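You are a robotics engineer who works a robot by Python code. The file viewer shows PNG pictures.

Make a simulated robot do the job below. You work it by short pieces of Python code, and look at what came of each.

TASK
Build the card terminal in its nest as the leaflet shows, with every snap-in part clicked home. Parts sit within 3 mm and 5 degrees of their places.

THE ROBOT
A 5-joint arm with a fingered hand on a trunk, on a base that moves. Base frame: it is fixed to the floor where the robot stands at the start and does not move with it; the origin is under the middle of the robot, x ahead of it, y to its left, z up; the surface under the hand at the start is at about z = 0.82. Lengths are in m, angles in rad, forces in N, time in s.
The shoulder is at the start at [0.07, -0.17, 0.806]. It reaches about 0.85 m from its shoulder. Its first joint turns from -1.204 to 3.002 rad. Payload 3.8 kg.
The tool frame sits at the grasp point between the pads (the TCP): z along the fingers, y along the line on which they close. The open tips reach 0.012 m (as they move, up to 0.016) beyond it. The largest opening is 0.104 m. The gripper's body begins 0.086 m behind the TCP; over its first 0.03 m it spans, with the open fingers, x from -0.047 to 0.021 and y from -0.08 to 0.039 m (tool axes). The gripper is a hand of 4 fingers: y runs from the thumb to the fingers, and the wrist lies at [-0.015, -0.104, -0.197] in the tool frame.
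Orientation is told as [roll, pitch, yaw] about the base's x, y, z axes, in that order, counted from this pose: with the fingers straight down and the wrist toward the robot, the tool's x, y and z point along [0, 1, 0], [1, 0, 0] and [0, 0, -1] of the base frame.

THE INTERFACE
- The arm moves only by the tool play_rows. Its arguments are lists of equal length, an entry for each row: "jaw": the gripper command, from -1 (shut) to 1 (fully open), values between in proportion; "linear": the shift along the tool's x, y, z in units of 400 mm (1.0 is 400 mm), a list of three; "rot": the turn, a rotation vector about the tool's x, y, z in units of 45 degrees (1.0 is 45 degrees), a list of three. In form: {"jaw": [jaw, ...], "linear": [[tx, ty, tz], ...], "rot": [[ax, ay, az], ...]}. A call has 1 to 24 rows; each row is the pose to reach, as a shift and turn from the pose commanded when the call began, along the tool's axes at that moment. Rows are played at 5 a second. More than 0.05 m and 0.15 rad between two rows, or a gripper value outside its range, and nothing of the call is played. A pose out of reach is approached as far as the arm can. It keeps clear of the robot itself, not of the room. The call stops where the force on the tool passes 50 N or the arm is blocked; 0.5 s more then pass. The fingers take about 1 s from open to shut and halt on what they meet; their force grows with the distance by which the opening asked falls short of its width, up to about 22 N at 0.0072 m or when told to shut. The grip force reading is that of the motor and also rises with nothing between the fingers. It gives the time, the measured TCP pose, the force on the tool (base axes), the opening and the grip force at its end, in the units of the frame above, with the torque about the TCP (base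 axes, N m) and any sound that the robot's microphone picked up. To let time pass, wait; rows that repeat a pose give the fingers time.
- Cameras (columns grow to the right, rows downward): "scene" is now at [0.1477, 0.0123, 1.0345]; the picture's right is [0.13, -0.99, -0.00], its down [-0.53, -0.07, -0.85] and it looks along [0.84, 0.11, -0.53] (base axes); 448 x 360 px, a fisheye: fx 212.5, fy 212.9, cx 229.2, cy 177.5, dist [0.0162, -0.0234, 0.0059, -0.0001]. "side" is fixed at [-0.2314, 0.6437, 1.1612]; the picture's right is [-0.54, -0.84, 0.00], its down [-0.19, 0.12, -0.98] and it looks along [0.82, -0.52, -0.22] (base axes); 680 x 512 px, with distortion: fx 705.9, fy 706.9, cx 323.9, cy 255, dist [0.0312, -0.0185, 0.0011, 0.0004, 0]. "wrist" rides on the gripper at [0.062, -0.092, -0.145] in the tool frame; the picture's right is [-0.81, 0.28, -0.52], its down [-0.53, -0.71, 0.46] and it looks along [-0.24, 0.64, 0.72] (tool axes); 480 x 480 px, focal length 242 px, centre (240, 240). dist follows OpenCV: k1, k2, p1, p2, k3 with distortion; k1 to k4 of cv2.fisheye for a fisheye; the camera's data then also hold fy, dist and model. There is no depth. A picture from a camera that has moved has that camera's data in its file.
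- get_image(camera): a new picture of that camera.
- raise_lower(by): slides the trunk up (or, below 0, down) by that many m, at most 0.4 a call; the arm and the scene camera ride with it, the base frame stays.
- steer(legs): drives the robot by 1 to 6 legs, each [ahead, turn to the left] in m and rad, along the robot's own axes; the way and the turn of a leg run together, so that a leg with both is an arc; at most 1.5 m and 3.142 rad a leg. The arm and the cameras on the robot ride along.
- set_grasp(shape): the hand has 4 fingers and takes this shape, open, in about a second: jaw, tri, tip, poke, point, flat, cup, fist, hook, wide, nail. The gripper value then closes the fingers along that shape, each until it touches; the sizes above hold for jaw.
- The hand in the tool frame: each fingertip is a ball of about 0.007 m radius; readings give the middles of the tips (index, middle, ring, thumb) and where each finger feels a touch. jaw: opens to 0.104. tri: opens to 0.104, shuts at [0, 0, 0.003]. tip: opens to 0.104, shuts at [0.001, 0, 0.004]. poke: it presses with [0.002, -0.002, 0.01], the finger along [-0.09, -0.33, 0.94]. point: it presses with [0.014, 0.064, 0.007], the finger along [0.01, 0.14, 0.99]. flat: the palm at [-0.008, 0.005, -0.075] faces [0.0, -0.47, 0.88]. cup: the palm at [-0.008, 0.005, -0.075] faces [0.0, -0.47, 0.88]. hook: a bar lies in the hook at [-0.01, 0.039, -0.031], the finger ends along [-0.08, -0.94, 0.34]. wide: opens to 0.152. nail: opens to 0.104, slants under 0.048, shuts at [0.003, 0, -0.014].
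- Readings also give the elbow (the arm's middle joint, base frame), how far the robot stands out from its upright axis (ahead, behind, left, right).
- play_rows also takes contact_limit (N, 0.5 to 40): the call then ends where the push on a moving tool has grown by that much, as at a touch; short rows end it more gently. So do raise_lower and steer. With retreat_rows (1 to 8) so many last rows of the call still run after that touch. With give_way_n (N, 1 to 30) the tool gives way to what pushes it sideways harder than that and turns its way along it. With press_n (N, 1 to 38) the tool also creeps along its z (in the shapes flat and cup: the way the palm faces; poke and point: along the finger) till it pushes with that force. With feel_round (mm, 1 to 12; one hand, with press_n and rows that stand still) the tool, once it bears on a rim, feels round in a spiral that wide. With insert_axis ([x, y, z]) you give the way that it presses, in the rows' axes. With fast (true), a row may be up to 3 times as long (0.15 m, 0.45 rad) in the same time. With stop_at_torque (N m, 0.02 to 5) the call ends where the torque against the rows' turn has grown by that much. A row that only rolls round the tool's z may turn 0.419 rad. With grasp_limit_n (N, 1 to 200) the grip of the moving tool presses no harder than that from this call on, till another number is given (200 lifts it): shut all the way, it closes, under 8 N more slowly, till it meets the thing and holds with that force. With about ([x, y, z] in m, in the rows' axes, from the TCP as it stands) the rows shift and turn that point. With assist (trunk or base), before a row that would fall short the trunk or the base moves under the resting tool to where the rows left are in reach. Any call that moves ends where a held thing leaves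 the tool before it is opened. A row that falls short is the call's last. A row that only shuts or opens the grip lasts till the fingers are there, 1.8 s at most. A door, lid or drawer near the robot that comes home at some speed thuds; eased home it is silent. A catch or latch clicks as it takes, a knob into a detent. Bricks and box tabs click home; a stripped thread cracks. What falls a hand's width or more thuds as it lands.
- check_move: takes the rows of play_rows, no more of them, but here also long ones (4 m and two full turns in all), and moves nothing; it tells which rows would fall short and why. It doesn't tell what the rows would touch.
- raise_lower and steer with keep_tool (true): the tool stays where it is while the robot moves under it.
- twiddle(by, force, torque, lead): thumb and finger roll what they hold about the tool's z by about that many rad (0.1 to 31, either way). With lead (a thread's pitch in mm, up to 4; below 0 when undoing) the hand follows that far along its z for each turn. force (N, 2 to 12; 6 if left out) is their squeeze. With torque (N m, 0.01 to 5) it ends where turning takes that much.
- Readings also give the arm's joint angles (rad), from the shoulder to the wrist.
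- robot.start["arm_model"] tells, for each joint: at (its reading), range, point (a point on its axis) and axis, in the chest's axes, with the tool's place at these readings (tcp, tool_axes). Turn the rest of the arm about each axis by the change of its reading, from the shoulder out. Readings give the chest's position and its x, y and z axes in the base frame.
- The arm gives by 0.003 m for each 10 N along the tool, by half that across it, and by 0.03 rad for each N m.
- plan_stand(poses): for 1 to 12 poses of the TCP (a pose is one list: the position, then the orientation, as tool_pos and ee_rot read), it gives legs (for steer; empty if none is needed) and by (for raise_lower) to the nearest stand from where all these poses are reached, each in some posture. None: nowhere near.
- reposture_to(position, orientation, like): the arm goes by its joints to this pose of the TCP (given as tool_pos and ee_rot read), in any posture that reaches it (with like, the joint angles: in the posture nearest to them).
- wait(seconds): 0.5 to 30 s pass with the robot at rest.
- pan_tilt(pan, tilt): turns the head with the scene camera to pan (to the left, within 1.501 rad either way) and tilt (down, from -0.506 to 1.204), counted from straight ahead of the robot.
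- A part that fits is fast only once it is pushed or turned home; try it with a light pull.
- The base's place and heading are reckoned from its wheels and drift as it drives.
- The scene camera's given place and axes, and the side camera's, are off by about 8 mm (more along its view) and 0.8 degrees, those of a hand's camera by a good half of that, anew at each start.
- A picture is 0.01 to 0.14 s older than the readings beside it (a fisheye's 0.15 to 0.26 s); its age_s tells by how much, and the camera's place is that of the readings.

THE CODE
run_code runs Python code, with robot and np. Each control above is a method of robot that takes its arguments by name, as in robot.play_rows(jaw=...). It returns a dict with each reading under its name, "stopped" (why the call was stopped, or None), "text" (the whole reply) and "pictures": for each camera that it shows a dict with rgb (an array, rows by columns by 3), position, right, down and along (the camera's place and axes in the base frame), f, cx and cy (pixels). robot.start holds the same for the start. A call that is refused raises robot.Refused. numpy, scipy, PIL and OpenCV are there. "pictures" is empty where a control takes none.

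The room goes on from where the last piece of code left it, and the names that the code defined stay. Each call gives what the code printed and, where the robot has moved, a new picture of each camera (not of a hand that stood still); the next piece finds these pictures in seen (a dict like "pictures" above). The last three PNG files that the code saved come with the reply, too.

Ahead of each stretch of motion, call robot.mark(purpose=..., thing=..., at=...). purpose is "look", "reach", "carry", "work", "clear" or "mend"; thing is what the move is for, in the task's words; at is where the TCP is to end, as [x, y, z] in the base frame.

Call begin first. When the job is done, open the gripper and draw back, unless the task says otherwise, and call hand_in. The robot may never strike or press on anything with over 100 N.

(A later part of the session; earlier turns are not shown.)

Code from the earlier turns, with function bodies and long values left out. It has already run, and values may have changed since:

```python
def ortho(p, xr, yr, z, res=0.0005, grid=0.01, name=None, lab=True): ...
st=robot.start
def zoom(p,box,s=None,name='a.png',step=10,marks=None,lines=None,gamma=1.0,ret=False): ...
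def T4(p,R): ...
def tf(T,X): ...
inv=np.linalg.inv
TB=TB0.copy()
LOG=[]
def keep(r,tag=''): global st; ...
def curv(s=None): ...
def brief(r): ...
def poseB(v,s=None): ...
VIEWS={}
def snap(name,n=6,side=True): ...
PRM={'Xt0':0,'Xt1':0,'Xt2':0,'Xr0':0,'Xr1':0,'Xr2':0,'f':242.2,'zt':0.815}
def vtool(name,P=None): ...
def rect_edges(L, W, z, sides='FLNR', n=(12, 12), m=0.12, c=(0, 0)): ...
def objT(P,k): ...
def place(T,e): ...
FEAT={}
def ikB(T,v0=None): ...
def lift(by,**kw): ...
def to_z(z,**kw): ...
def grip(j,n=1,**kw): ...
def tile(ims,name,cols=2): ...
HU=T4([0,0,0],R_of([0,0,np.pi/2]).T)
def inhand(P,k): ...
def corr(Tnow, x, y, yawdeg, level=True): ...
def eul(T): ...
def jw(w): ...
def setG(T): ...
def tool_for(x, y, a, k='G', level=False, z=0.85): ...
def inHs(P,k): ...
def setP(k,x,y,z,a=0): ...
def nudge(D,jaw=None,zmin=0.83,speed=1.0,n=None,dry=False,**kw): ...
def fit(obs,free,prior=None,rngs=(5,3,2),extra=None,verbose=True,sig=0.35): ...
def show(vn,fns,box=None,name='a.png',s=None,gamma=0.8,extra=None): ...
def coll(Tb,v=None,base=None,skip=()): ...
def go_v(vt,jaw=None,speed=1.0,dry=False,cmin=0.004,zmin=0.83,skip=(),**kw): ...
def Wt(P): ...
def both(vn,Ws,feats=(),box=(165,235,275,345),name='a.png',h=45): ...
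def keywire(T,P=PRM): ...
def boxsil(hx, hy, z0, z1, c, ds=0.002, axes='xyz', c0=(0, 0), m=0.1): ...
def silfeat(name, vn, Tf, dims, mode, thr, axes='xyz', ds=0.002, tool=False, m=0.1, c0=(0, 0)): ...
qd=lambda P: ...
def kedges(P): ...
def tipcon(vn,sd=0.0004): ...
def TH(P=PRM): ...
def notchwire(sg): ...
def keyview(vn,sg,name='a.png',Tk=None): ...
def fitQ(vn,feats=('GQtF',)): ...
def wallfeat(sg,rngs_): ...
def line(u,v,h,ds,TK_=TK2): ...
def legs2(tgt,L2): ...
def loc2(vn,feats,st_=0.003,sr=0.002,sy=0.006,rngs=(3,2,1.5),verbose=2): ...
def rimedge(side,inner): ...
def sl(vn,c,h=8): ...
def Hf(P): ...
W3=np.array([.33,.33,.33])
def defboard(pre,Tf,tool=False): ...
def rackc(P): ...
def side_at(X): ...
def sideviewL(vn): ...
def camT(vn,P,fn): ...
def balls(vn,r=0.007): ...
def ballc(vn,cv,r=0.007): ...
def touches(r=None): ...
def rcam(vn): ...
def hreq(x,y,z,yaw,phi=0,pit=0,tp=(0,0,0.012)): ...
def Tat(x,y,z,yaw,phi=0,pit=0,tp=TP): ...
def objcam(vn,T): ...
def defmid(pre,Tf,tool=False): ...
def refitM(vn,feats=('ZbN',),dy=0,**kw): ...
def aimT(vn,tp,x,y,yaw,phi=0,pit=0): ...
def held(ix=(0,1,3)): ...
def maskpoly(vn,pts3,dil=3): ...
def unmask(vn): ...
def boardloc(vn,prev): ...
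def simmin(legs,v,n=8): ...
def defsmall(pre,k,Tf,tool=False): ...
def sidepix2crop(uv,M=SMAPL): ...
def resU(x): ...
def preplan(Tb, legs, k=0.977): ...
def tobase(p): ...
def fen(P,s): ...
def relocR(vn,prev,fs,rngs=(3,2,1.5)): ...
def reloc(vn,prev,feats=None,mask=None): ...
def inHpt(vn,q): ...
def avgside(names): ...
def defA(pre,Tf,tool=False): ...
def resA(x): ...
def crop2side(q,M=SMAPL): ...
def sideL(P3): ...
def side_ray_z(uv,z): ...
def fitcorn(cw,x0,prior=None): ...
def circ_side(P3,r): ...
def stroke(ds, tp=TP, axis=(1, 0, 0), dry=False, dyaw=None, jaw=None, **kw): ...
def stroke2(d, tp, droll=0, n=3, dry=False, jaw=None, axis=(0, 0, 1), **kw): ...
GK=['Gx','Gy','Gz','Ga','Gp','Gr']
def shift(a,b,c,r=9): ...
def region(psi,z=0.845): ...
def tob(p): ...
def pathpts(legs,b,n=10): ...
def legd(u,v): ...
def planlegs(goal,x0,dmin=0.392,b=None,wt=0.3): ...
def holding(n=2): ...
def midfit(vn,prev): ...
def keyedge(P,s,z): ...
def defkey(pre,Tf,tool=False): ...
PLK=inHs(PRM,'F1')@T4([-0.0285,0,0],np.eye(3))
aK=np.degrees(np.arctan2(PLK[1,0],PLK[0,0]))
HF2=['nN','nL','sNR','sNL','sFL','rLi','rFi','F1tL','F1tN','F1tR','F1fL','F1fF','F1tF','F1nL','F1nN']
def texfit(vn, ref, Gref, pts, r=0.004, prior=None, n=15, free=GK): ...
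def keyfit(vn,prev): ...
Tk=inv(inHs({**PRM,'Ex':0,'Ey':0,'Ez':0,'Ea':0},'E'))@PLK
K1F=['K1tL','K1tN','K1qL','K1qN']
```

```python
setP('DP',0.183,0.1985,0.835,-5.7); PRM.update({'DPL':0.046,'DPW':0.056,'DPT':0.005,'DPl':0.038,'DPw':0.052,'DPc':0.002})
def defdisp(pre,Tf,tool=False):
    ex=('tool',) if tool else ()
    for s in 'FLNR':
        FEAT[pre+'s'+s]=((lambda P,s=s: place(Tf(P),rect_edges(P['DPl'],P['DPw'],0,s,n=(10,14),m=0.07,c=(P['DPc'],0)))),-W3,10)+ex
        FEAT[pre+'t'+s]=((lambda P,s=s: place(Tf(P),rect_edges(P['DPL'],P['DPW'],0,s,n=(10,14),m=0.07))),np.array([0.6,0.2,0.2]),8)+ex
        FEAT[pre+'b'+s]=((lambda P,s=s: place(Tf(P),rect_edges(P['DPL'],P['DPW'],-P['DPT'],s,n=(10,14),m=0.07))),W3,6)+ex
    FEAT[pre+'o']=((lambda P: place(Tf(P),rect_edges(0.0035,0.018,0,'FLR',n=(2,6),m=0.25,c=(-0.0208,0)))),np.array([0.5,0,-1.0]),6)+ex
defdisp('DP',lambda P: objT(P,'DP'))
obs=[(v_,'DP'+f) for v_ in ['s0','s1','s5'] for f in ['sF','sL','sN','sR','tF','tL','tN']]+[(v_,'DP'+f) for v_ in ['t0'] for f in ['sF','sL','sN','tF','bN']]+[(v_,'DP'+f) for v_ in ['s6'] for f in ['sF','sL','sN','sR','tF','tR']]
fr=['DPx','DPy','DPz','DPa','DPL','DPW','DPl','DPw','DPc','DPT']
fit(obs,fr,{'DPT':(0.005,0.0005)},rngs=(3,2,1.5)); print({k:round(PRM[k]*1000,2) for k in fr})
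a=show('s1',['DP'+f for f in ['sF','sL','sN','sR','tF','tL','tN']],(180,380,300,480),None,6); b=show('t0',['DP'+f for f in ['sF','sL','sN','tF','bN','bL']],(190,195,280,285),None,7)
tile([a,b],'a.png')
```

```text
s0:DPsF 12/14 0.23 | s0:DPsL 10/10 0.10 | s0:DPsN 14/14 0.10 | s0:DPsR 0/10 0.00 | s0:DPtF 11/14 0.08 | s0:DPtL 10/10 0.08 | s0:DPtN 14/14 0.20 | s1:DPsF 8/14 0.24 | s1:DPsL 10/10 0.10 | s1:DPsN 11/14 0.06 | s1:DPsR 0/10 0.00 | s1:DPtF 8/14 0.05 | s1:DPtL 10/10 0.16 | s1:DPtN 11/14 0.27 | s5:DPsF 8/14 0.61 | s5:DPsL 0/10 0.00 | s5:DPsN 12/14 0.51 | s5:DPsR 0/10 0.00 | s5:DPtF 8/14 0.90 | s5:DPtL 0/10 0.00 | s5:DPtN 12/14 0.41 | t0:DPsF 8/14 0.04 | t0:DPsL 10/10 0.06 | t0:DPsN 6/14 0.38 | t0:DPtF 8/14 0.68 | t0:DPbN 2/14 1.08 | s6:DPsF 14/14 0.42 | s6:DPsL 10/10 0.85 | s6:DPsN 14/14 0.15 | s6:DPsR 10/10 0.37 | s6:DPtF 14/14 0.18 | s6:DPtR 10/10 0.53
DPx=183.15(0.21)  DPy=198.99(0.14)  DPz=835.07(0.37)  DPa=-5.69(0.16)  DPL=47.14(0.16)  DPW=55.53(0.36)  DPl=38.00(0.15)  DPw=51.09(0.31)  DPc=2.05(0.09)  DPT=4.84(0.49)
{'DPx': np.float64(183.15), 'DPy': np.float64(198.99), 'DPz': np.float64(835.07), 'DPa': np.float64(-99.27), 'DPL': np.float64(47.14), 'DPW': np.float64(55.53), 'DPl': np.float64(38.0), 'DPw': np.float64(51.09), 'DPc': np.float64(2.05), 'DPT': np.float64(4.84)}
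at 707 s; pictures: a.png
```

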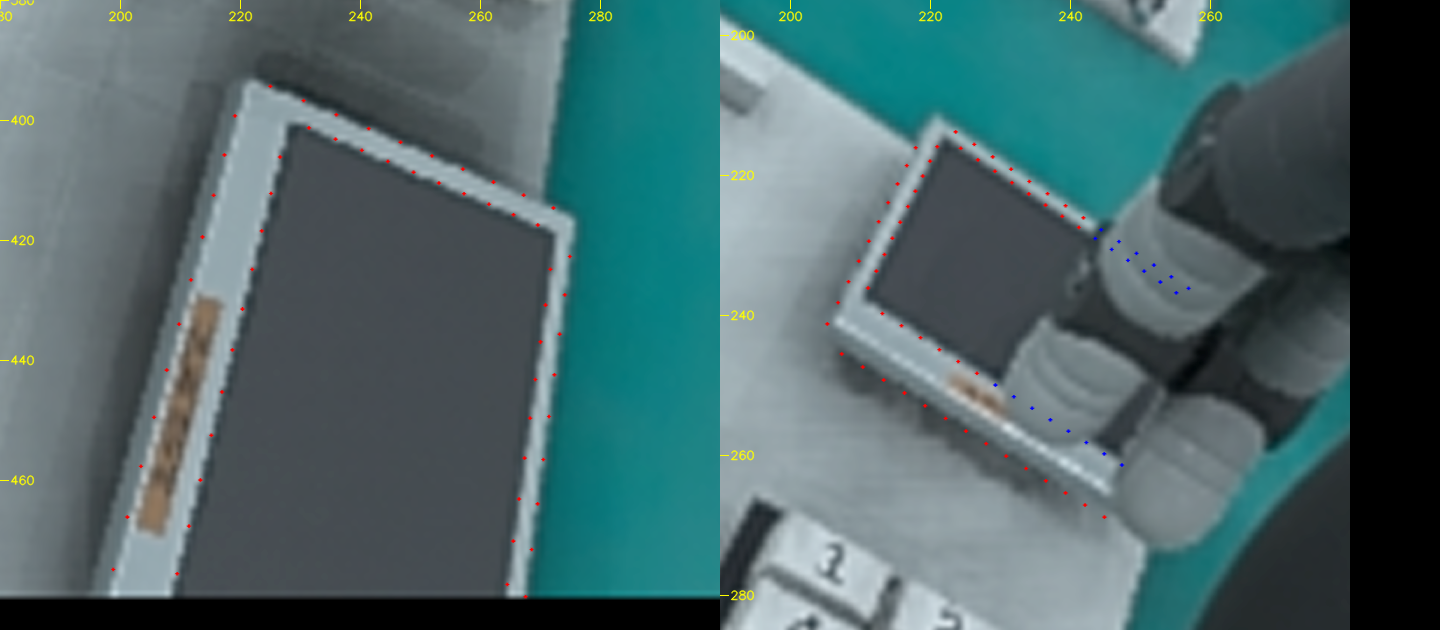

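```python
obs=[(v_,'DP'+f) for v_ in ['s0','s1'] for f in ['sF','sL','sN','tF','tL','tN']]+[('t0','DP'+f) for f in ['sF','sL','sN','tF']]
fit(obs,['DPx','DPy','DPz','DPa','DPL','DPl','DPc'],{'DPz':(0.835,0.0004)},rngs=(2,1.5),verbose=1)
PRM['DPW']=0.056; PRM['DPw']=0.0516
fit(obs,['DPx','DPy','DPa'],rngs=(2,1.5),verbose=1)
TD_=objT(PRM,'DP'); pD=TD_[:3,3]; yD=np.degrees(PRM['DPa'])
Tb=Tat(pD[0],pD[1],0.87,yD,0,-1.2,tp=(0,0,0.004)); v=ikB(inv(TB)@Tb); vc=curv(); print(v.round(3),vc.round(3))
for h in [vc[5]+0.012]:
  for s in np.linspace(0,1,9):
    vv=vc+(v-vc)*s; vv[5]=h; T_=TB@poseB(vv); print(round(h,3),(T_[:3,3]*1000).round(),coll(T_,vv))
```

```text
s0:DPsF 12/14 0.06 | s0:DPsL 10/10 0.12 | s0:DPsN 14/14 0.07 | s0:DPtF 11/14 0.07 | s0:DPtL 10/10 0.07 | s0:DPtN 14/14 0.20 | s1:DPsF 8/14 0.08 | s1:DPsL 10/10 0.09 | s1:DPsN 11/14 0.09 | s1:DPtF 8/14 0.09 | s1:DPtL 10/10 0.15 | s1:DPtN 11/14 0.18 | t0:DPsF 8/14 0.09 | t0:DPsL 10/10 0.07 | t0:DPsN 6/14 0.30 | t0:DPtF 8/14 0.65
DPx=183.16(0.17)  DPy=198.96(0.06)  DPz=835.16(0.27)  DPa=-5.76(0.18)  DPL=47.04(0.16)  DPl=38.09(0.15)  DPc=2.10(0.10)
s0:DPsF 12/14 0.06 | s0:DPsL 10/10 0.11 | s0:DPsN 14/14 0.06 | s0:DPtF 11/14 0.08 | s0:DPtL 10/10 0.07 | s0:DPtN 14/14 0.21 | s1:DPsF 8/14 0.08 | s1:DPsL 10/10 0.09 | s1:DPsN 10/14 0.10 | s1:DPtF 8/14 0.10 | s1:DPtL 10/10 0.14 | s1:DPtN 11/14 0.18 | t0:DPsF 8/14 0.09 | t0:DPsL 10/10 0.07 | t0:DPsN 6/14 0.30 | t0:DPtF 8/14 0.65
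DPx=183.13(0.05)  DPy=198.72(0.06)  DPa=-5.75(0.17)
[-1.042  2.043  1.323  0.012  2.329  1.225] [-0.894  1.361  0.801  0.625  1.553  1.309]
1.321 [-53.  -8. 887.] (0.0293, 'housing', 0)
1.321 [-14.   4. 905.] (0.0465, 'housing', 0)
1.321 [ 24.  21. 920.] (0.062, 'housing', 0)
1.321 [ 59.  42. 934.] (0.0758, 'housing', 0)
1.321 [ 91.  67. 946.] (0.0929, 'housing', 0)
1.321 [120.  96. 955.] (0.1106, 'roll', 0)
1.321 [145. 128. 962.] (0.1109, 'roll', 0)
1.321 [166. 162. 968.] (0.1185, 'roll', 0)
1.321 [183. 199. 970.] (0.1236, 'rack', 0)
at 707 s; pictures: none, as the robot has not moved
```

```python
robot.mark(purpose="reach",thing="display",at=tobase([pD[0],pD[1],0.838]))
r=lift(0.012)
r=go_v(v,jaw=jw(0.057),speed=0.9,grasp_limit_n=4.5)
r=to_z(0.862); snap('u0')
DF=['DPsF','DPsL','DPsN','DPtF','DPsR']
loc2('u0',DF+['ZtL','ZtF'],st_=0.004,sr=0.003,rngs=(5,3,2,1.5))
print(eul(inv(TD_)@vtool('u0')),st['fingertips'])
show('u0',DF+['ZtL','ZtF','DPbN','DPbL'],(0,120,320,400),'a.png',4)
```

```text
t 708.6 stop None | tcp [-53.2  -5.7 886.6] rpy [ 0.4  -0.92  0.22] | F [0.0, -0.5, 0.3] M [0.01, 0.04, 0.01] | w 0.0 gf 13.7 | base [-441.3  643.2] 13.92 chest 1.3206
rows 12 z min 0.8939 max 0.9709 end 0.9709 (0.0363, 'housing', 0) every row is in reach
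t 711.6 stop None | tcp [182.8 199.1 971. ] rpy [ 0.06 -0.97 -5.97] | F [-0.7, -0.4, 0.5] M [-0.01, -0.03, 0.01] | w 0.0555 gf 0.0 | base [-441.2  643.2] 13.91 chest 1.322
   >> joints allow a turn about the tool's z of: [0.0, 0.0]
t 713.4 stop None | tcp [182.4 199.8 861.8] rpy [ 0.06 -0.97 -5.97] | F [-0.2, 0.3, 0.2] M [-0.01, 0.03, 0.01] | w 0.0555 gf 0.1 | base [-441.2  643.3] 13.9 chest 1.2125
u0:DPsF 13/14 0.15 | u0:DPsL 10/10 0.10 | u0:DPsN 8/14 0.09 | u0:DPtF 13/14 0.06 | u0:DPsR 0/10 0.00 | u0:ZtL 0/30 0.00 | u0:ZtF 23/30 0.35
u0.t0=1.84(0.48)  u0.t1=-0.71(0.30)  u0.t2=-0.33(0.91)  u0.r0=-0.00(0.16)  u0.r1=0.04(0.17)  u0.r2=0.03(0.12)
[ 1.08  0.48 26.34] mm [179.07  -0.05  89.81] deg [[0.0081, 0.0356, 0.0039], [-0.009, 0.036, 0.0038], [-0.0247, -0.007, -0.0554], [0.0, -0.0369, 0.0029]]
at 713 s; pictures: scene, wrist, side, a.png
```

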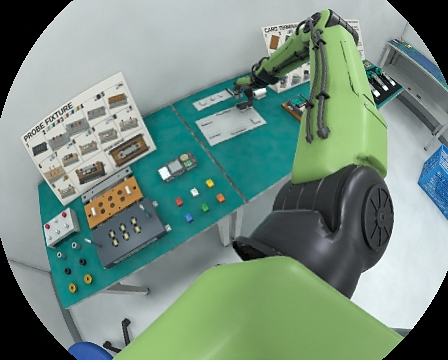

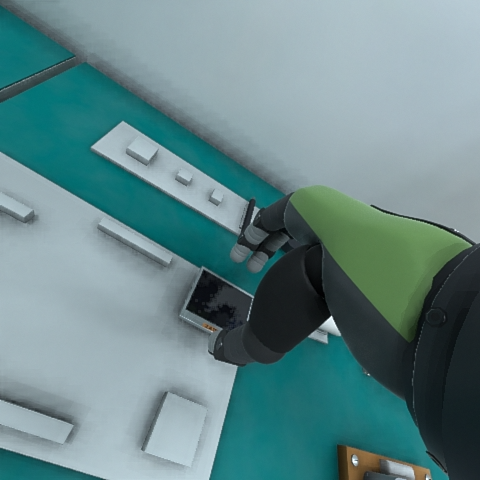

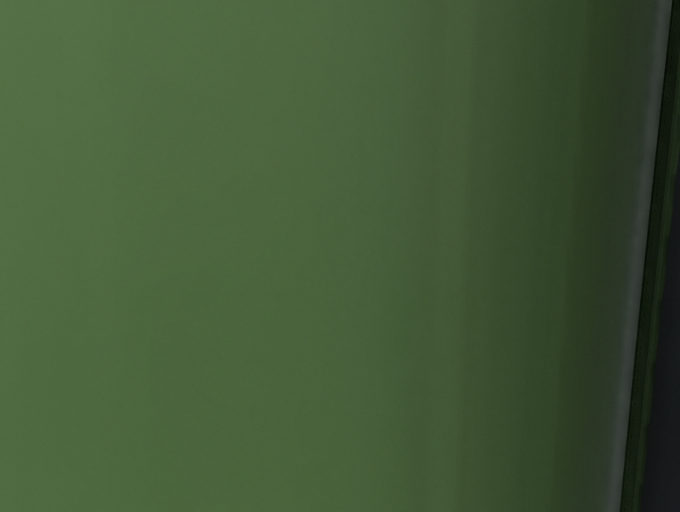

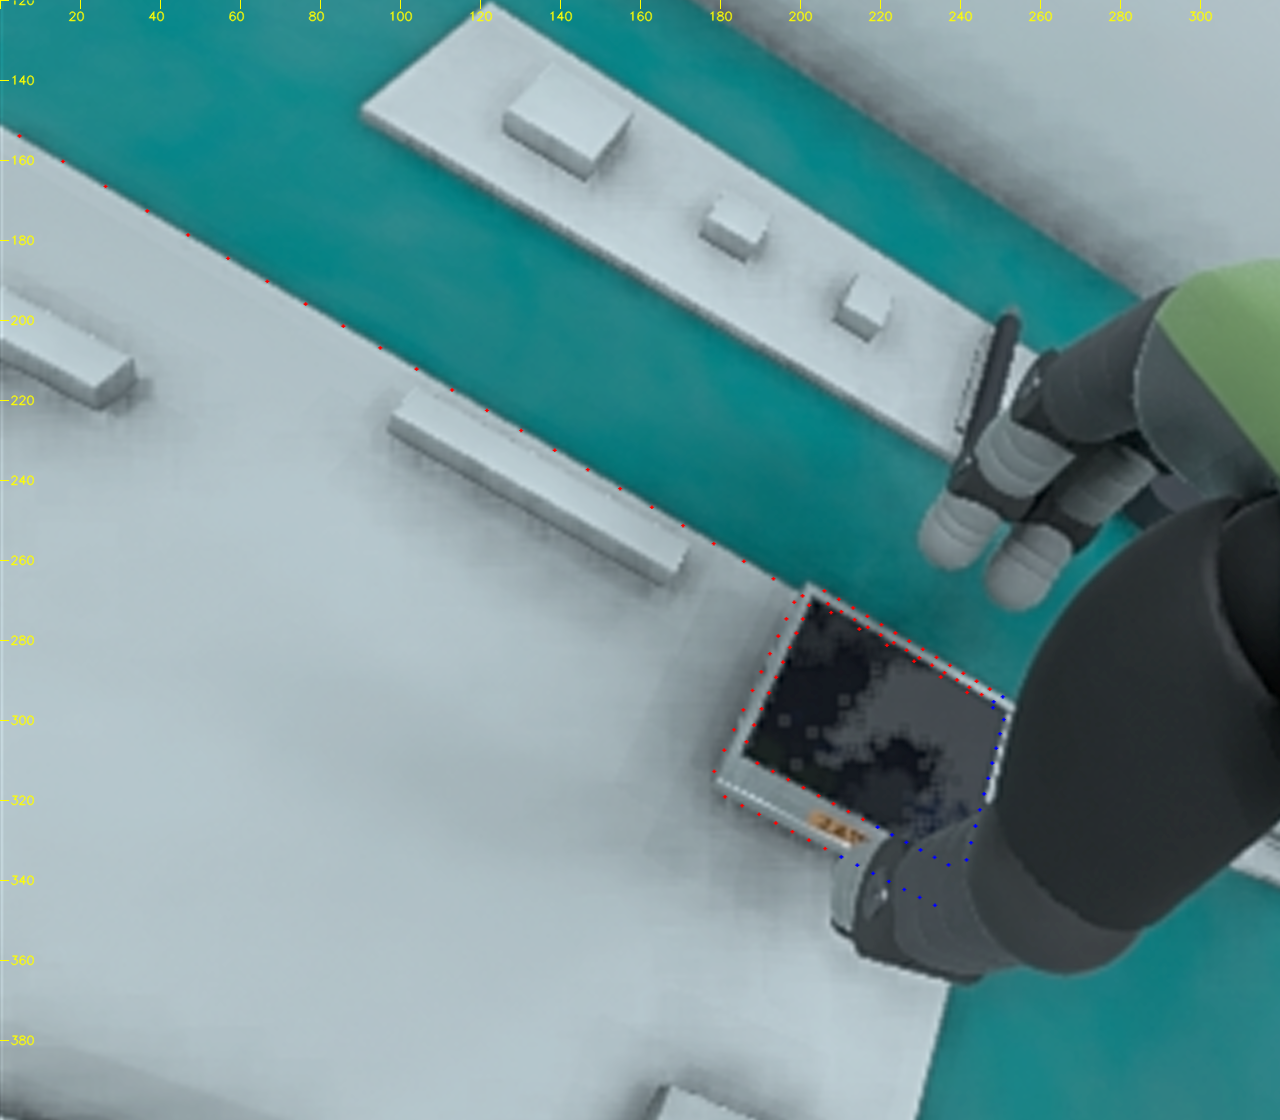

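```python
r=lift(-0.024,contact_limit=1.8); print(touches()); snap('u1')
relocR('u1','u0',DF+['ZtF'])
print(eul(inv(TD_)@vtool('u1')),st['fingertips'])
show('u1',DF+['DPbN','DPbL'],(170,220,320,380),'a.png',6)
```

```text
t 715.4 stop None | tcp [182.  200.5 837.7] rpy [ 0.06 -0.97 -5.97] | F [0.2, 0.2, 0.6] M [0.01, -0.01, 0.02] | w 0.0555 gf 0.0 | base [-441.2  643.5] 13.9 chest 1.1901
[None, None, None, None]
u1:DPsF 11/14 0.16 | u1:DPsL 10/10 0.08 | u1:DPsN 7/14 0.08 | u1:DPtF 10/14 0.06 | u1:DPsR 0/10 0.00 | u1:ZtF 21/30 0.18
u1.t0=1.11(0.47)  u1.t1=-0.82(0.28)  u1.t2=-0.09(0.74)  u1.r0=-0.00(0.11)  u1.r1=0.05(0.11)  u1.r2=-0.00(0.11)
[-0.11  1.    2.47] mm [179.08  -0.05  89.78] deg [[0.0081, 0.0356, 0.0039], [-0.009, 0.036, 0.0038], [-0.0247, -0.007, -0.0554], [0.0, -0.0369, 0.0029]]
at 715 s; pictures: scene, wrist, side, a.png
```

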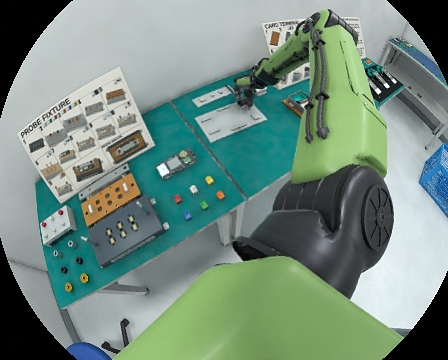

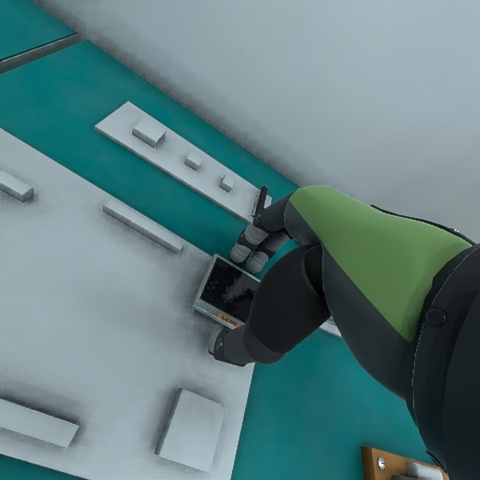

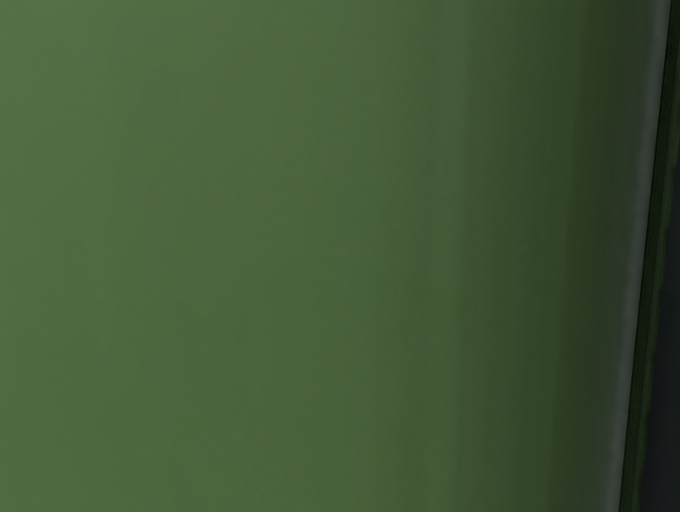

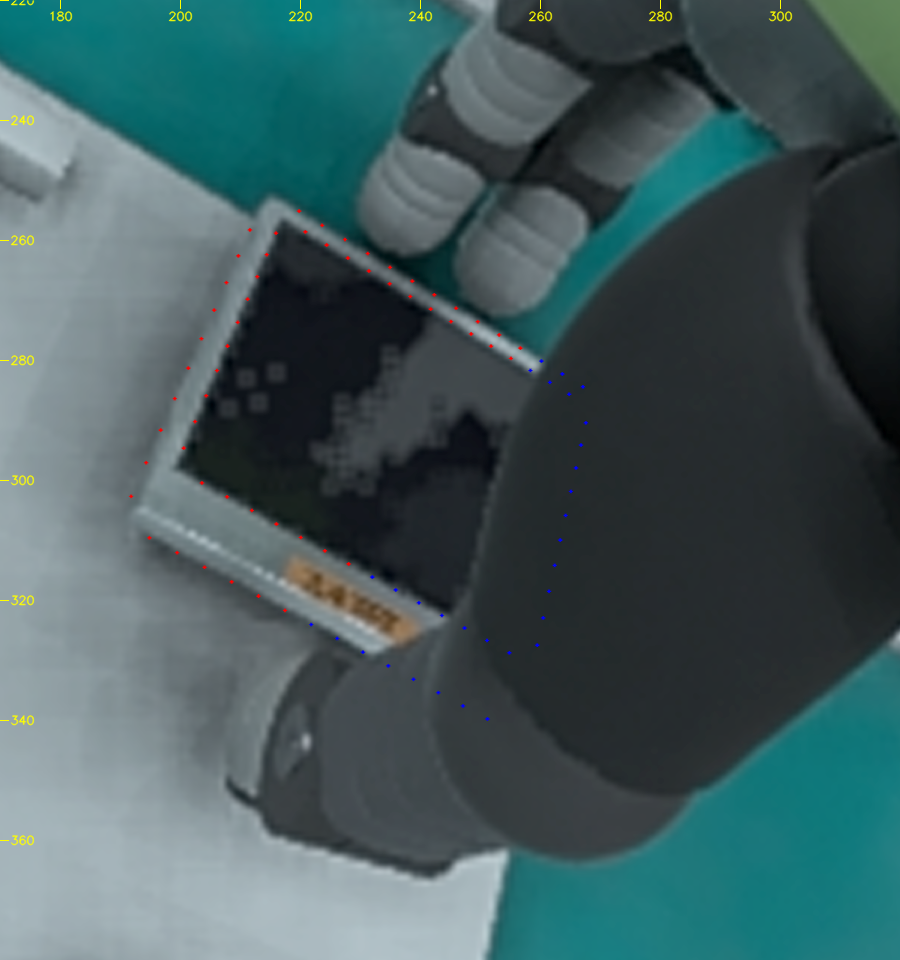

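```python
r=grip(-1,3,grasp_limit_n=4.5); print(touches()); snap('u2')
defdisp('GD',lambda P: inhand(P,'G'),tool=True)
GDF=['GDsF','GDsL','GDsN','GDtF']
setG(inv(HU)@inv(vtool('u1'))@TD_); g0={k:PRM[k] for k in GK}
gp={'Gz':(g0['Gz'],0.0006),'Gp':(g0['Gp'],0.012),'Gr':(g0['Gr'],0.012)}
fit([('u1',f) for f in GDF],GK,gp,rngs=(3,2,1.5)); fit([('u2',f) for f in GDF],GK,gp,rngs=(3,2,1.5))
ok=all(t is not None and 0.002<t[2]<0.0056 for t in [touches()[i] for i in (0,1,3)]); print(ok)
if ok:
    robot.mark(purpose="carry",thing="display",at=tobase([0.008,0,0.868]))
    r=lift(0.006); snap('u3'); fit([('u3',f) for f in GDF],GK,gp,rngs=(3,2,1.5))
    a=VIEWS['u2']['rgb'].astype(np.float32); b=VIEWS['u3']['rgb'].astype(np.float32)
    for c in [(201,298),(229,319),(218,260)]: print(c,shift(a,b,c,7))
```

```text
t 716.9 stop None | tcp [182.3 200.5 838. ] rpy [ 0.06 -0.97 -5.97] | F [0.3, 0.9, 0.6] M [-0.05, -0.01, 0.02] | w 0.0425 gf 4.4 | base [-441.2  643.6] 13.9 chest 1.1904
   >> mean force: [0.23, 0.12, 0.2]
   >> touch: [[0.0084, 0.0236, 0.0034], [-0.0074, 0.023, 0.0037], -, [0.0002, -0.0231, 0.0026]]
   >> joints allow a turn about the tool's z of: [0.0, 0.0]
   tips [[0.0091, 0.0276, 0.0044], [-0.0081, 0.0282, 0.0043], [-0.0245, -0.0062, -0.0611], [-0.0001, -0.0284, 0.0032]]
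[[0.0084, 0.0236, 0.0034], [-0.0074, 0.023, 0.0037], None, [0.0002, -0.0231, 0.0026]]
u1:GDsF 11/14 0.10 | u1:GDsL 10/10 0.08 | u1:GDsN 7/14 0.07 | u1:GDtF 11/14 0.06
Gx=1.03(0.21)  Gy=0.12(0.35)  Gz=-2.54(0.55)  Ga=90.40(0.53)  Gp=1.04(0.45)  Gr=-0.09(0.61)
u2:GDsF 1/14 0.17 | u2:GDsL 10/10 0.09 | u2:GDsN 6/14 0.09 | u2:GDtF 2/14 0.05
Gx=0.75(0.22)  Gy=0.83(0.41)  Gz=-2.54(0.57)  Ga=90.38(0.74)  Gp=1.04(0.58)  Gr=-0.13(0.66)
True
t 717.8 stop None | tcp [182.5 199.5 844.6] rpy [ 0.06 -0.97 -5.97] | F [-0.6, 0.0, -0.4] M [0.02, 0.06, -0.02] | w 0.0425 gf 4.5 | base [-441.2  643.6] 13.9 chest 1.1959
   >> touch: [[0.0093, 0.0231, 0.0037], [-0.0072, 0.0228, 0.0034], -, [0.0001, -0.0228, 0.0032]]
u3:GDsF 1/14 0.32 | u3:GDsL 10/10 0.11 | u3:GDsN 6/14 0.17 | u3:GDtF 2/14 0.22
Gx=0.58(0.22)  Gy=0.49(0.42)  Gz=-2.64(0.58)  Ga=90.53(0.76)  Gp=1.23(0.59)  Gr=-0.24(0.67)
(201, 298) (array([-0.25,  0.44], dtype=float32), 0.91)
(229, 319) (array([-0.01,  0.19], dtype=float32), 0.98)
(218, 260) (array([-0.58,  0.42], dtype=float32), 0.98)
at 718 s; pictures: scene, wrist, side
```

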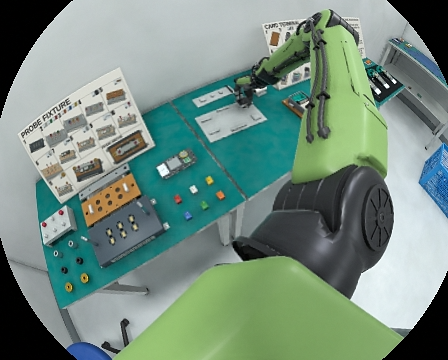

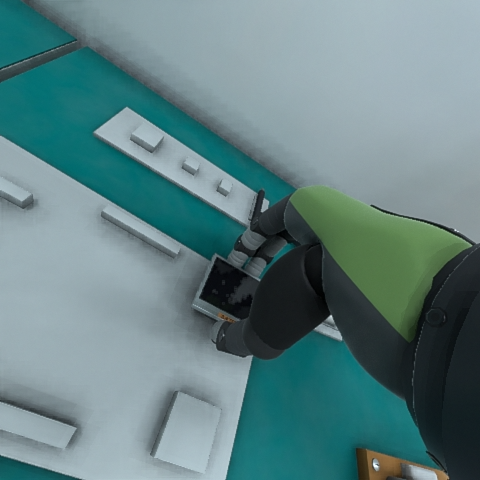

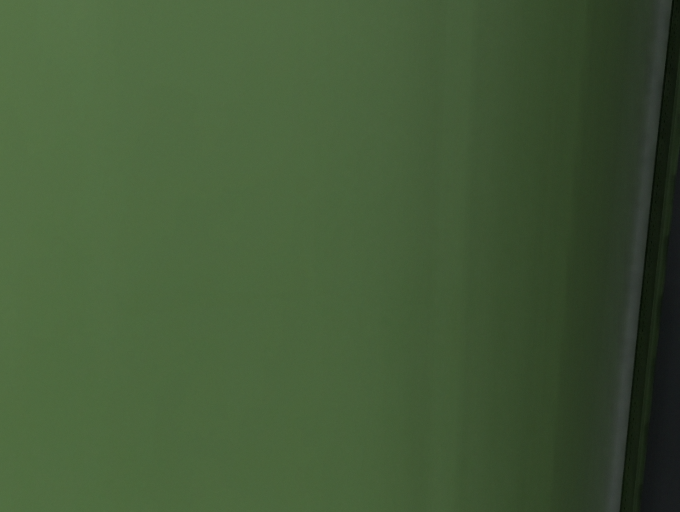

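```python
PLD=inHs(PRM,'F1')@T4([0.0359,0,0],np.eye(3)); print(eul(PLD))
Tb=tool_for(PLD[0,3]-0.0005,PLD[1,3]-0.002,aK+0.3,z=0.880,level=True); v=ikB(inv(TB)@Tb); vc=curv(); print(v.round(3))
for s in np.linspace(0,1,6):
    vv=vc+(v-vc)*s; vv[5]=v[5]; T_=TB@poseB(vv); print(eul(T_@inhand(PRM,'G')),coll(T_,vv))
r=lift(v[5]-curv()[5]); assert holding()
r=go_v(v,speed=0.55); snap('u4'); assert holding()
DM=np.array([(a*0.0245,b*0.029,c) for a in (-1,1) for b in (-1,1) for c in (0.0,-0.005)])
HF3=['nL','sNR','sNL','sFL','rLi','rFi','F1tL','F1tN','F1tR','K1tL','K1qL','K1qN']
def dispfit(vn,prev):
    fit([(vn,f) for f in ['GDsL','GDsN','GDo','GDtN','GDsF']],GK,gp,rngs=(2,1.5))
    maskpoly(vn,tf(vtool(vn)@inhand(PRM,'G'),DM),dil=2)
    relocR(vn,prev,HF3,rngs=(5,3,2,1.5)); unmask(vn); T=vtool(vn)@inhand(PRM,'G'); print('in pocket frame',eul(inv(PLD)@T)); return T
gp={'Gz':(-0.003,0.0007),'Gp':(np.radians(1.1),0.012),'Gr':(np.radians(-0.2),0.012)}
Tp=dispfit('u4','t14')
show('u4',HF3+['GDsL','GDsN','GDo','GDtN','GDsF'],(60,170,330,470),'a.png',4)
```

```text
[  7.8   -0.31 853.15] mm [0.02 0.13 0.03] deg
[-0.907  1.496  0.817  0.606  1.693  1.272]
[183.54 198.72 918.74] mm [-0.22  0.09 -5.44] deg (0.0745, 'rack', 0)
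[163.06 148.77 918.68] mm [-0.55  0.35 -4.57] deg (0.0706, 'roll', 0)
[134.44 102.23 914.95] mm [-0.66  0.52 -3.54] deg (0.0705, 'roll', 0)
[ 98.31  60.6  907.26] mm [-0.58  0.54 -2.37] deg (0.0588, 'housing', 10)
[ 55.57  25.33 895.55] mm [-0.35  0.38 -1.07] deg (0.0401, 'housing', 0)
[  7.3   -2.31 880.  ] mm [ 0.   -0.    0.33] deg (0.0248, 'housing', 0)
t 719.2 stop None | tcp [183.2 199.  919.8] rpy [ 0.17 -0.97 -5.97] | F [0.0, 0.2, -0.1] M [-0.02, -0.01, -0.01] | w 0.0425 gf 4.3 | base [-441.2  643.6] 13.9 chest 1.2723
   >> touch: [[0.009, 0.0235, 0.004], [-0.0079, 0.022, 0.0044], -, [-0.0002, -0.0236, 0.0034]]
rows 16 z min 0.8813 max 0.9199 end 0.8813 (0.0239, 'housing', 0) every row is in reach
t 722.8 stop None | tcp [  5.6  -2.1 882.4] rpy [ 0.23 -1.38 -0.3 ] | F [0.2, 0.4, 0.1] M [-0.01, 0.03, 0.01] | w 0.0414 gf 4.2 | base [-441.1  643.7] 13.89 chest 1.2728
   >> touch: [[0.0086, 0.0221, 0.0042], [-0.0081, 0.0217, 0.0034], -, [-0.0003, -0.0243, 0.0027]]
   >> joints allow a turn about the tool's z of: [0.0, 0.0]
u4:GDsL 10/10 0.08 | u4:GDsN 6/14 0.10 | u4:GDo 3/10 0.42 | u4:GDtN 2/14 0.22 | u4:GDsF 1/14 0.41
Gx=1.13(0.24)  Gy=0.09(0.42)  Gz=-2.86(0.67)  Ga=89.65(0.58)  Gp=0.97(0.65)  Gr=-0.14(0.67)
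u4:nL 30/30 0.15 | u4:sNR 0/10 0.00 | u4:sNL 8/10 0.66 | u4:sFL 7/10 0.48 | u4:rLi 33/33 0.64 | u4:rFi 8/18 0.14 | u4:F1tL 22/22 0.24 | u4:F1tN 12/12 0.14 | u4:F1tR 13/22 0.29 | u4:K1tL 12/12 0.75 | u4:K1qL 10/10 0.59 | u4:K1qN 12/12 0.22
u4.t0=-0.31(0.07)  u4.t1=2.64(0.09)  u4.t2=-1.57(0.21)  u4.r0=0.33(0.10)  u4.r1=0.36(0.09)  u4.r2=0.08(0.05)
in pocket frame [-2.44 -0.23 24.82] mm [ 0.41 -0.17 -0.59] deg
at 723 s; pictures: scene, wrist, side, a.png
```

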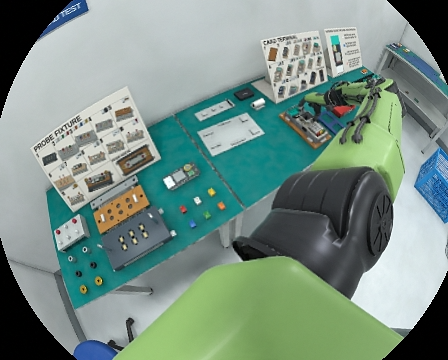

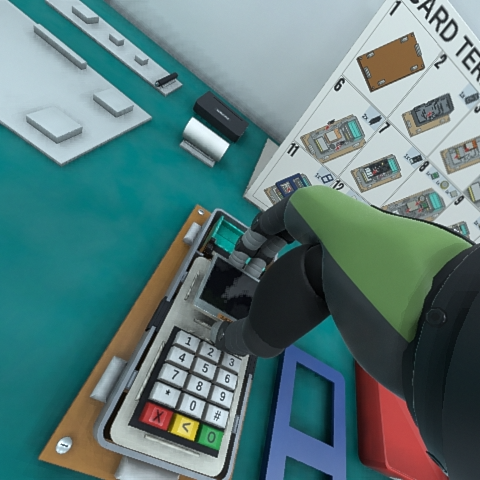

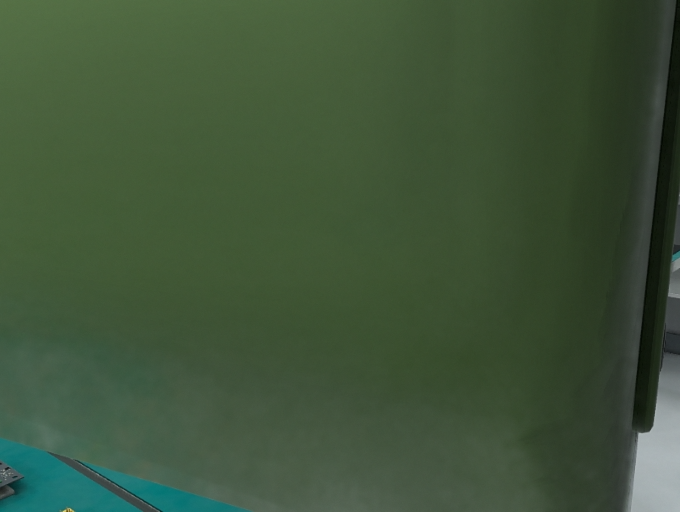

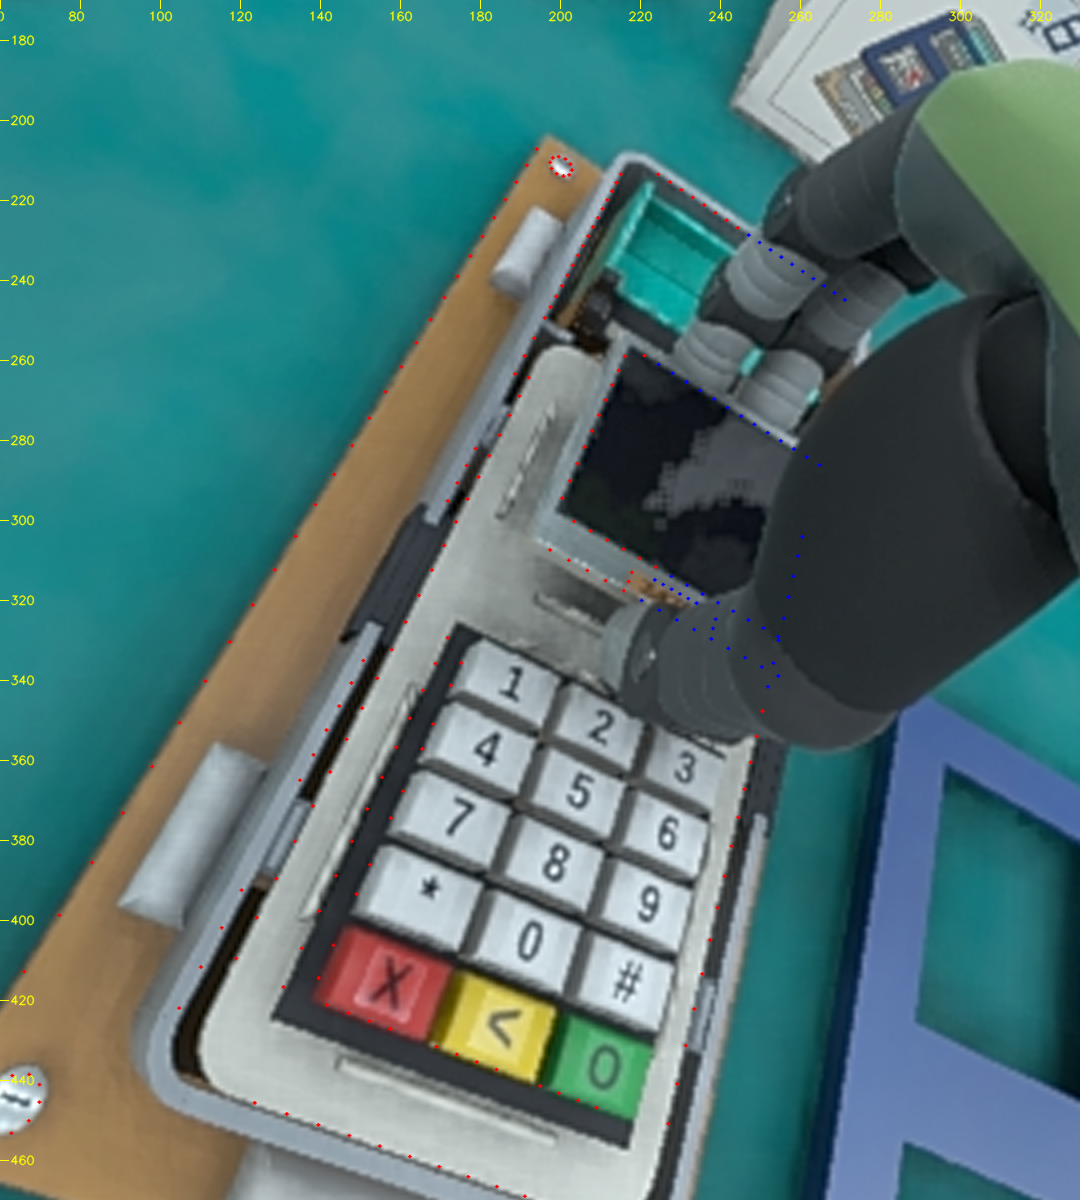

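```python
aD=np.degrees(np.arctan2(PLD[1,0],PLD[0,0]))
D=corr(Tp,PLD[0,3],PLD[1,3],aD,level=False); dz=nudge(D,dry=True); assert dz>-0.006
r=nudge(D,n=2)
r=lift(0.0150-0.0248-dz); assert holding(); snap('u5')
Tp=dispfit('u5','u4')
a=ortho(objcam('u5',PLD),(-0.045,0.045),(-0.045,0.045),0.002,res=0.00012,grid=0.01); b=ortho(objcam('u5',Tp),(-0.045,0.045),(-0.045,0.045),0.0,res=0.00012,grid=0.01)
tile([a,b],'a.png')
```

```text
nudge mm [2.41 0.25 3.56] chest off -2.9
nudge mm [2.41 0.25 3.56] chest off -2.9
t 723.6 stop None | tcp [  9.3  -1.2 884.7] rpy [ 0.11 -1.32  0.28] | F [-1.2, 0.3, -0.9] M [0.01, -0.04, 0.02] | w 0.0414 gf 4.5 | base [-441.   643.8] 13.88 chest 1.2728
   >> touch: [[0.0074, 0.0215, 0.0044], [-0.0078, 0.0229, 0.0051], -, [0.0001, -0.0242, 0.0024]]
   >> joints allow a turn about the tool's z of: [0.0, 0.0]
t 724.5 stop None | tcp [  9.1  -2.3 872.3] rpy [ 0.11 -1.15  0.33] | F [-0.3, 0.3, -0.9] M [-0.04, -0.02, 0.02] | w 0.0414 gf 4.9 | base [-441.   643.8] 13.89 chest 1.2596
   >> touch: [[0.0079, 0.0224, 0.0038], [-0.0082, 0.0224, 0.0039], -, [0.0002, -0.0244, 0.0028]]
u5:GDsL 10/10 0.08 | u5:GDsN 6/14 0.09 | u5:GDo 3/10 0.45 | u5:GDtN 2/14 0.18 | u5:GDsF 1/14 0.43
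Gx=1.11(0.24)  Gy=0.09(0.42)  Gz=-2.84(0.67)  Ga=89.67(0.58)  Gp=0.97(0.65)  Gr=-0.14(0.67)
u5:nL 30/30 0.19 | u5:sNR 0/10 0.00 | u5:sNL 9/10 0.70 | u5:sFL 6/10 0.64 | u5:rLi 33/33 0.57 | u5:rFi 7/18 0.03 | u5:F1tL 22/22 0.21 | u5:F1tN 8/12 0.16 | u5:F1tR 13/22 0.11 | u5:K1tL 12/12 0.86 | u5:K1qL 10/10 0.46 | u5:K1qN 12/12 0.13
u5.t0=-0.35(0.06)  u5.t1=2.82(0.07)  u5.t2=-0.80(0.19)  u5.r0=0.28(0.10)  u5.r1=0.38(0.09)  u5.r2=-0.08(0.05)
in pocket frame [ 1.02 -0.26 15.52] mm [ 0.24  0.08 -0.1 ] deg
at 725 s; pictures: scene, wrist, side, a.png
```

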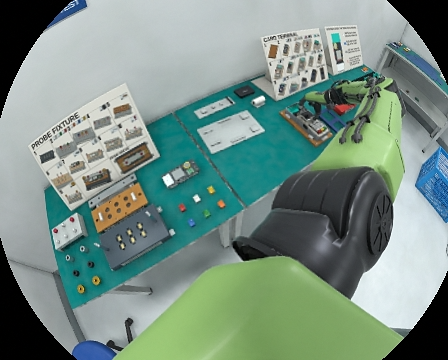

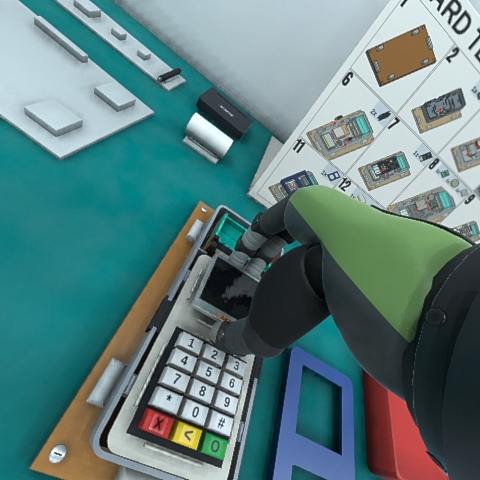

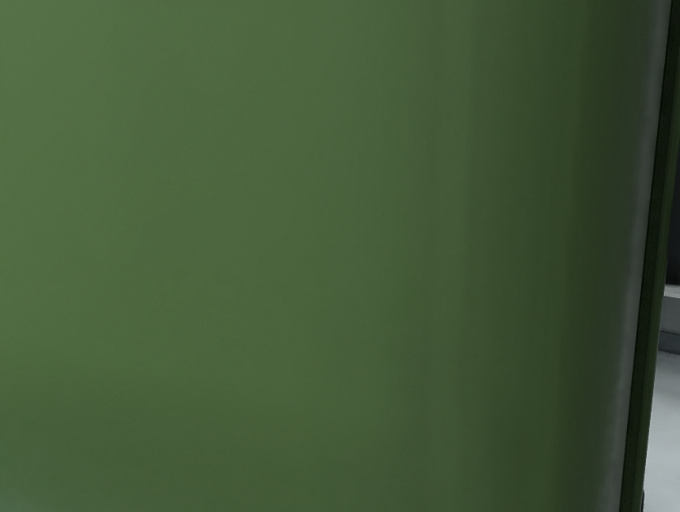

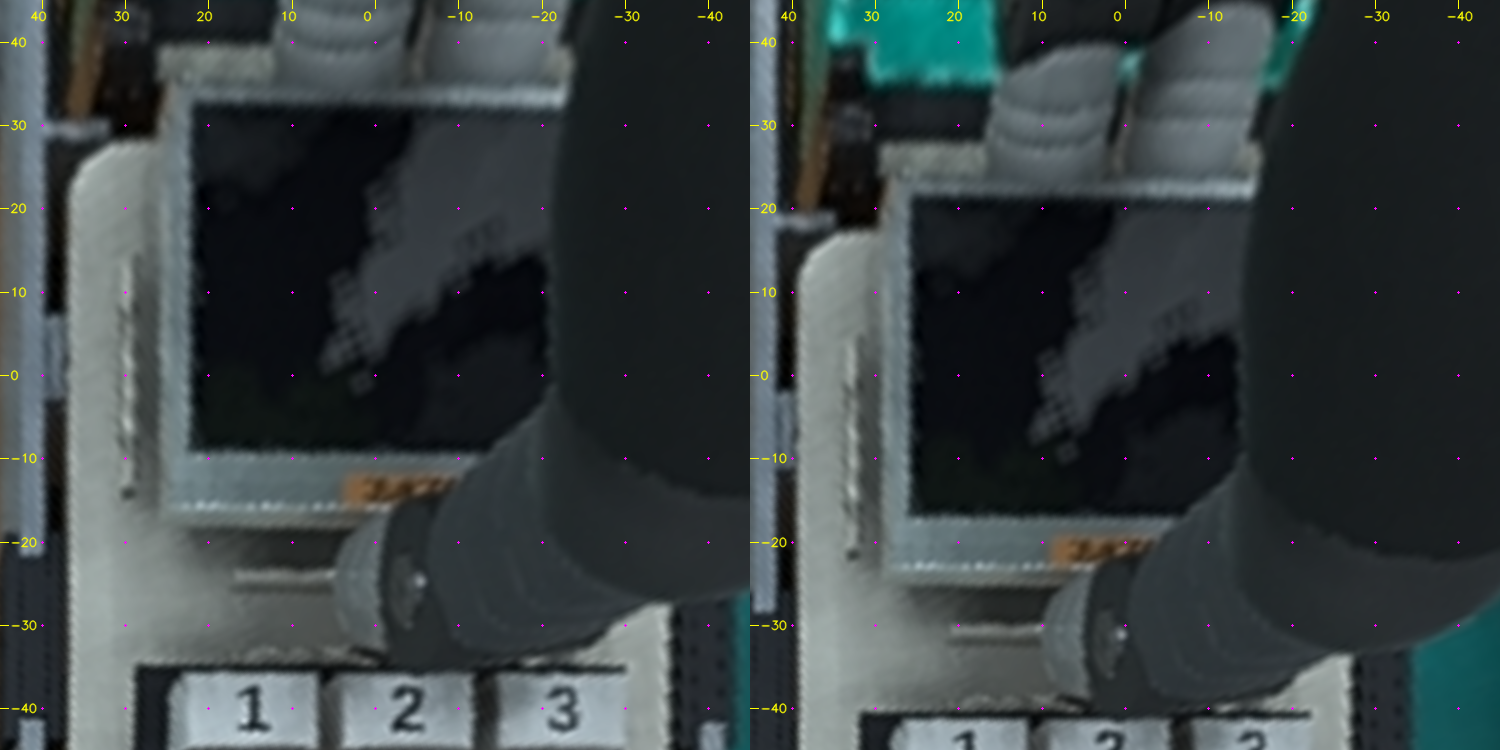

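```python
D=corr(Tp,PLD[0,3],PLD[1,3],aD,level=False); dz=nudge(D,dry=True); assert dz>-0.003
r=nudge(D,n=2); snap('u6'); Tp=dispfit('u6','u5')
```

```text
nudge mm [-1.05  0.27 -1.11] chest off -3.4
nudge mm [-1.05  0.27 -1.11] chest off -3.4
t 725.3 stop None | tcp [  8.3  -2.2 871.2] rpy [ 0.23 -1.15  0.33] | F [1.6, 0.0, 0.9] M [-0.04, 0.05, -0.01] | w 0.0409 gf 4.7 | base [-440.9  643.8] 13.89 chest 1.2596
   >> touch: [[0.0095, 0.023, 0.0041], [-0.0081, 0.0228, 0.0047], -, [0.0012, -0.0244, 0.0052]]
   >> joints allow a turn about the tool's z of: [0.0, 0.0]
u6:GDsL 10/10 0.12 | u6:GDsN 6/14 0.13 | u6:GDo 2/10 0.34 | u6:GDtN 4/14 0.25 | u6:GDsF 2/14 0.07
Gx=0.98(0.23)  Gy=0.66(0.42)  Gz=-2.88(0.65)  Ga=90.48(0.61)  Gp=1.03(0.59)  Gr=-0.23(0.66)
u6:nL 30/30 0.20 | u6:sNR 0/10 0.00 | u6:sNL 9/10 0.81 | u6:sFL 7/10 0.74 | u6:rLi 33/33 0.56 | u6:rFi 7/18 0.03 | u6:F1tL 22/22 0.22 | u6:F1tN 9/12 0.15 | u6:F1tR 13/22 0.15 | u6:K1tL 12/12 0.87 | u6:K1qL 10/10 0.49 | u6:K1qN 12/12 0.22
u6.t0=-1.04(0.06)  u6.t1=3.08(0.07)  u6.t2=-0.66(0.19)  u6.r0=0.23(0.10)  u6.r1=0.39(0.09)  u6.r2=-0.05(0.05)
in pocket frame [ 0.1   0.27 14.52] mm [0.21 0.14 0.73] deg
at 725 s; pictures: scene, wrist, side
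```

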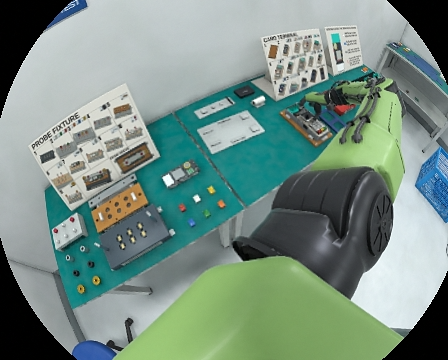

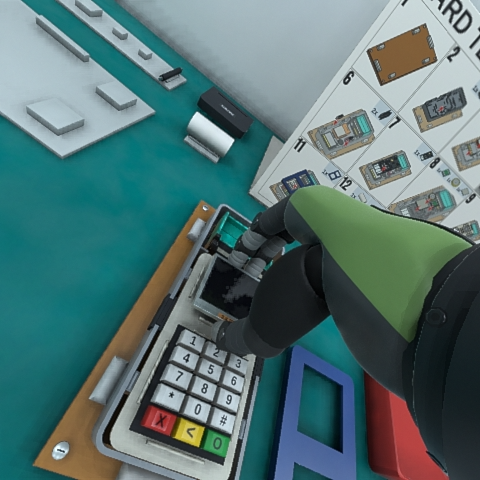

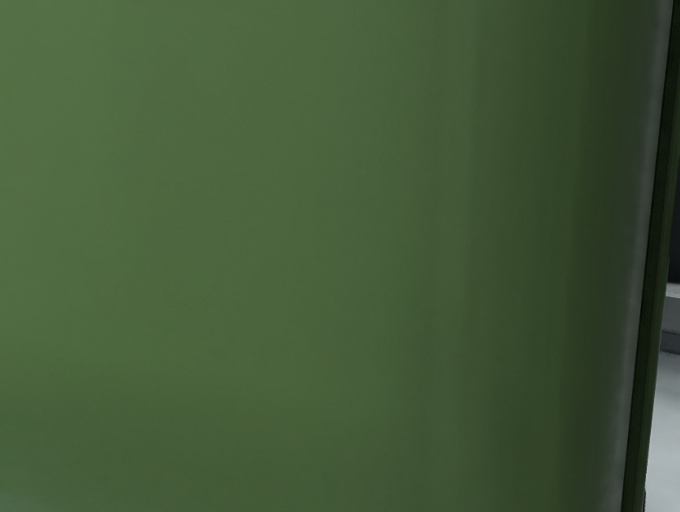

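```python
r=keep(robot.wait(seconds=0.5),'wait'); brief(r)
zoom(VIEWS['u6'],(170,290,270,370),10,'a.png',10,gamma=0.7)
```

```text
t 725.8 stop None | tcp [  8.   -2.2 871.1] rpy [ 0.23 -1.15  0.33] | F [0.3, 0.8, 0.7] M [0.02, 0.06, 0.0] | w 0.0413 gf 4.4 | base [-440.9  643.7] 13.89 chest 1.2596
   >> mean force: [0.97, 0.09, 1.12]
   >> touch: [[0.0085, 0.0227, 0.0043], [-0.0079, 0.0226, 0.0041], -, [0.0014, -0.025, 0.0047]]
at 726 s; pictures: scene, wrist, side, a.png
```

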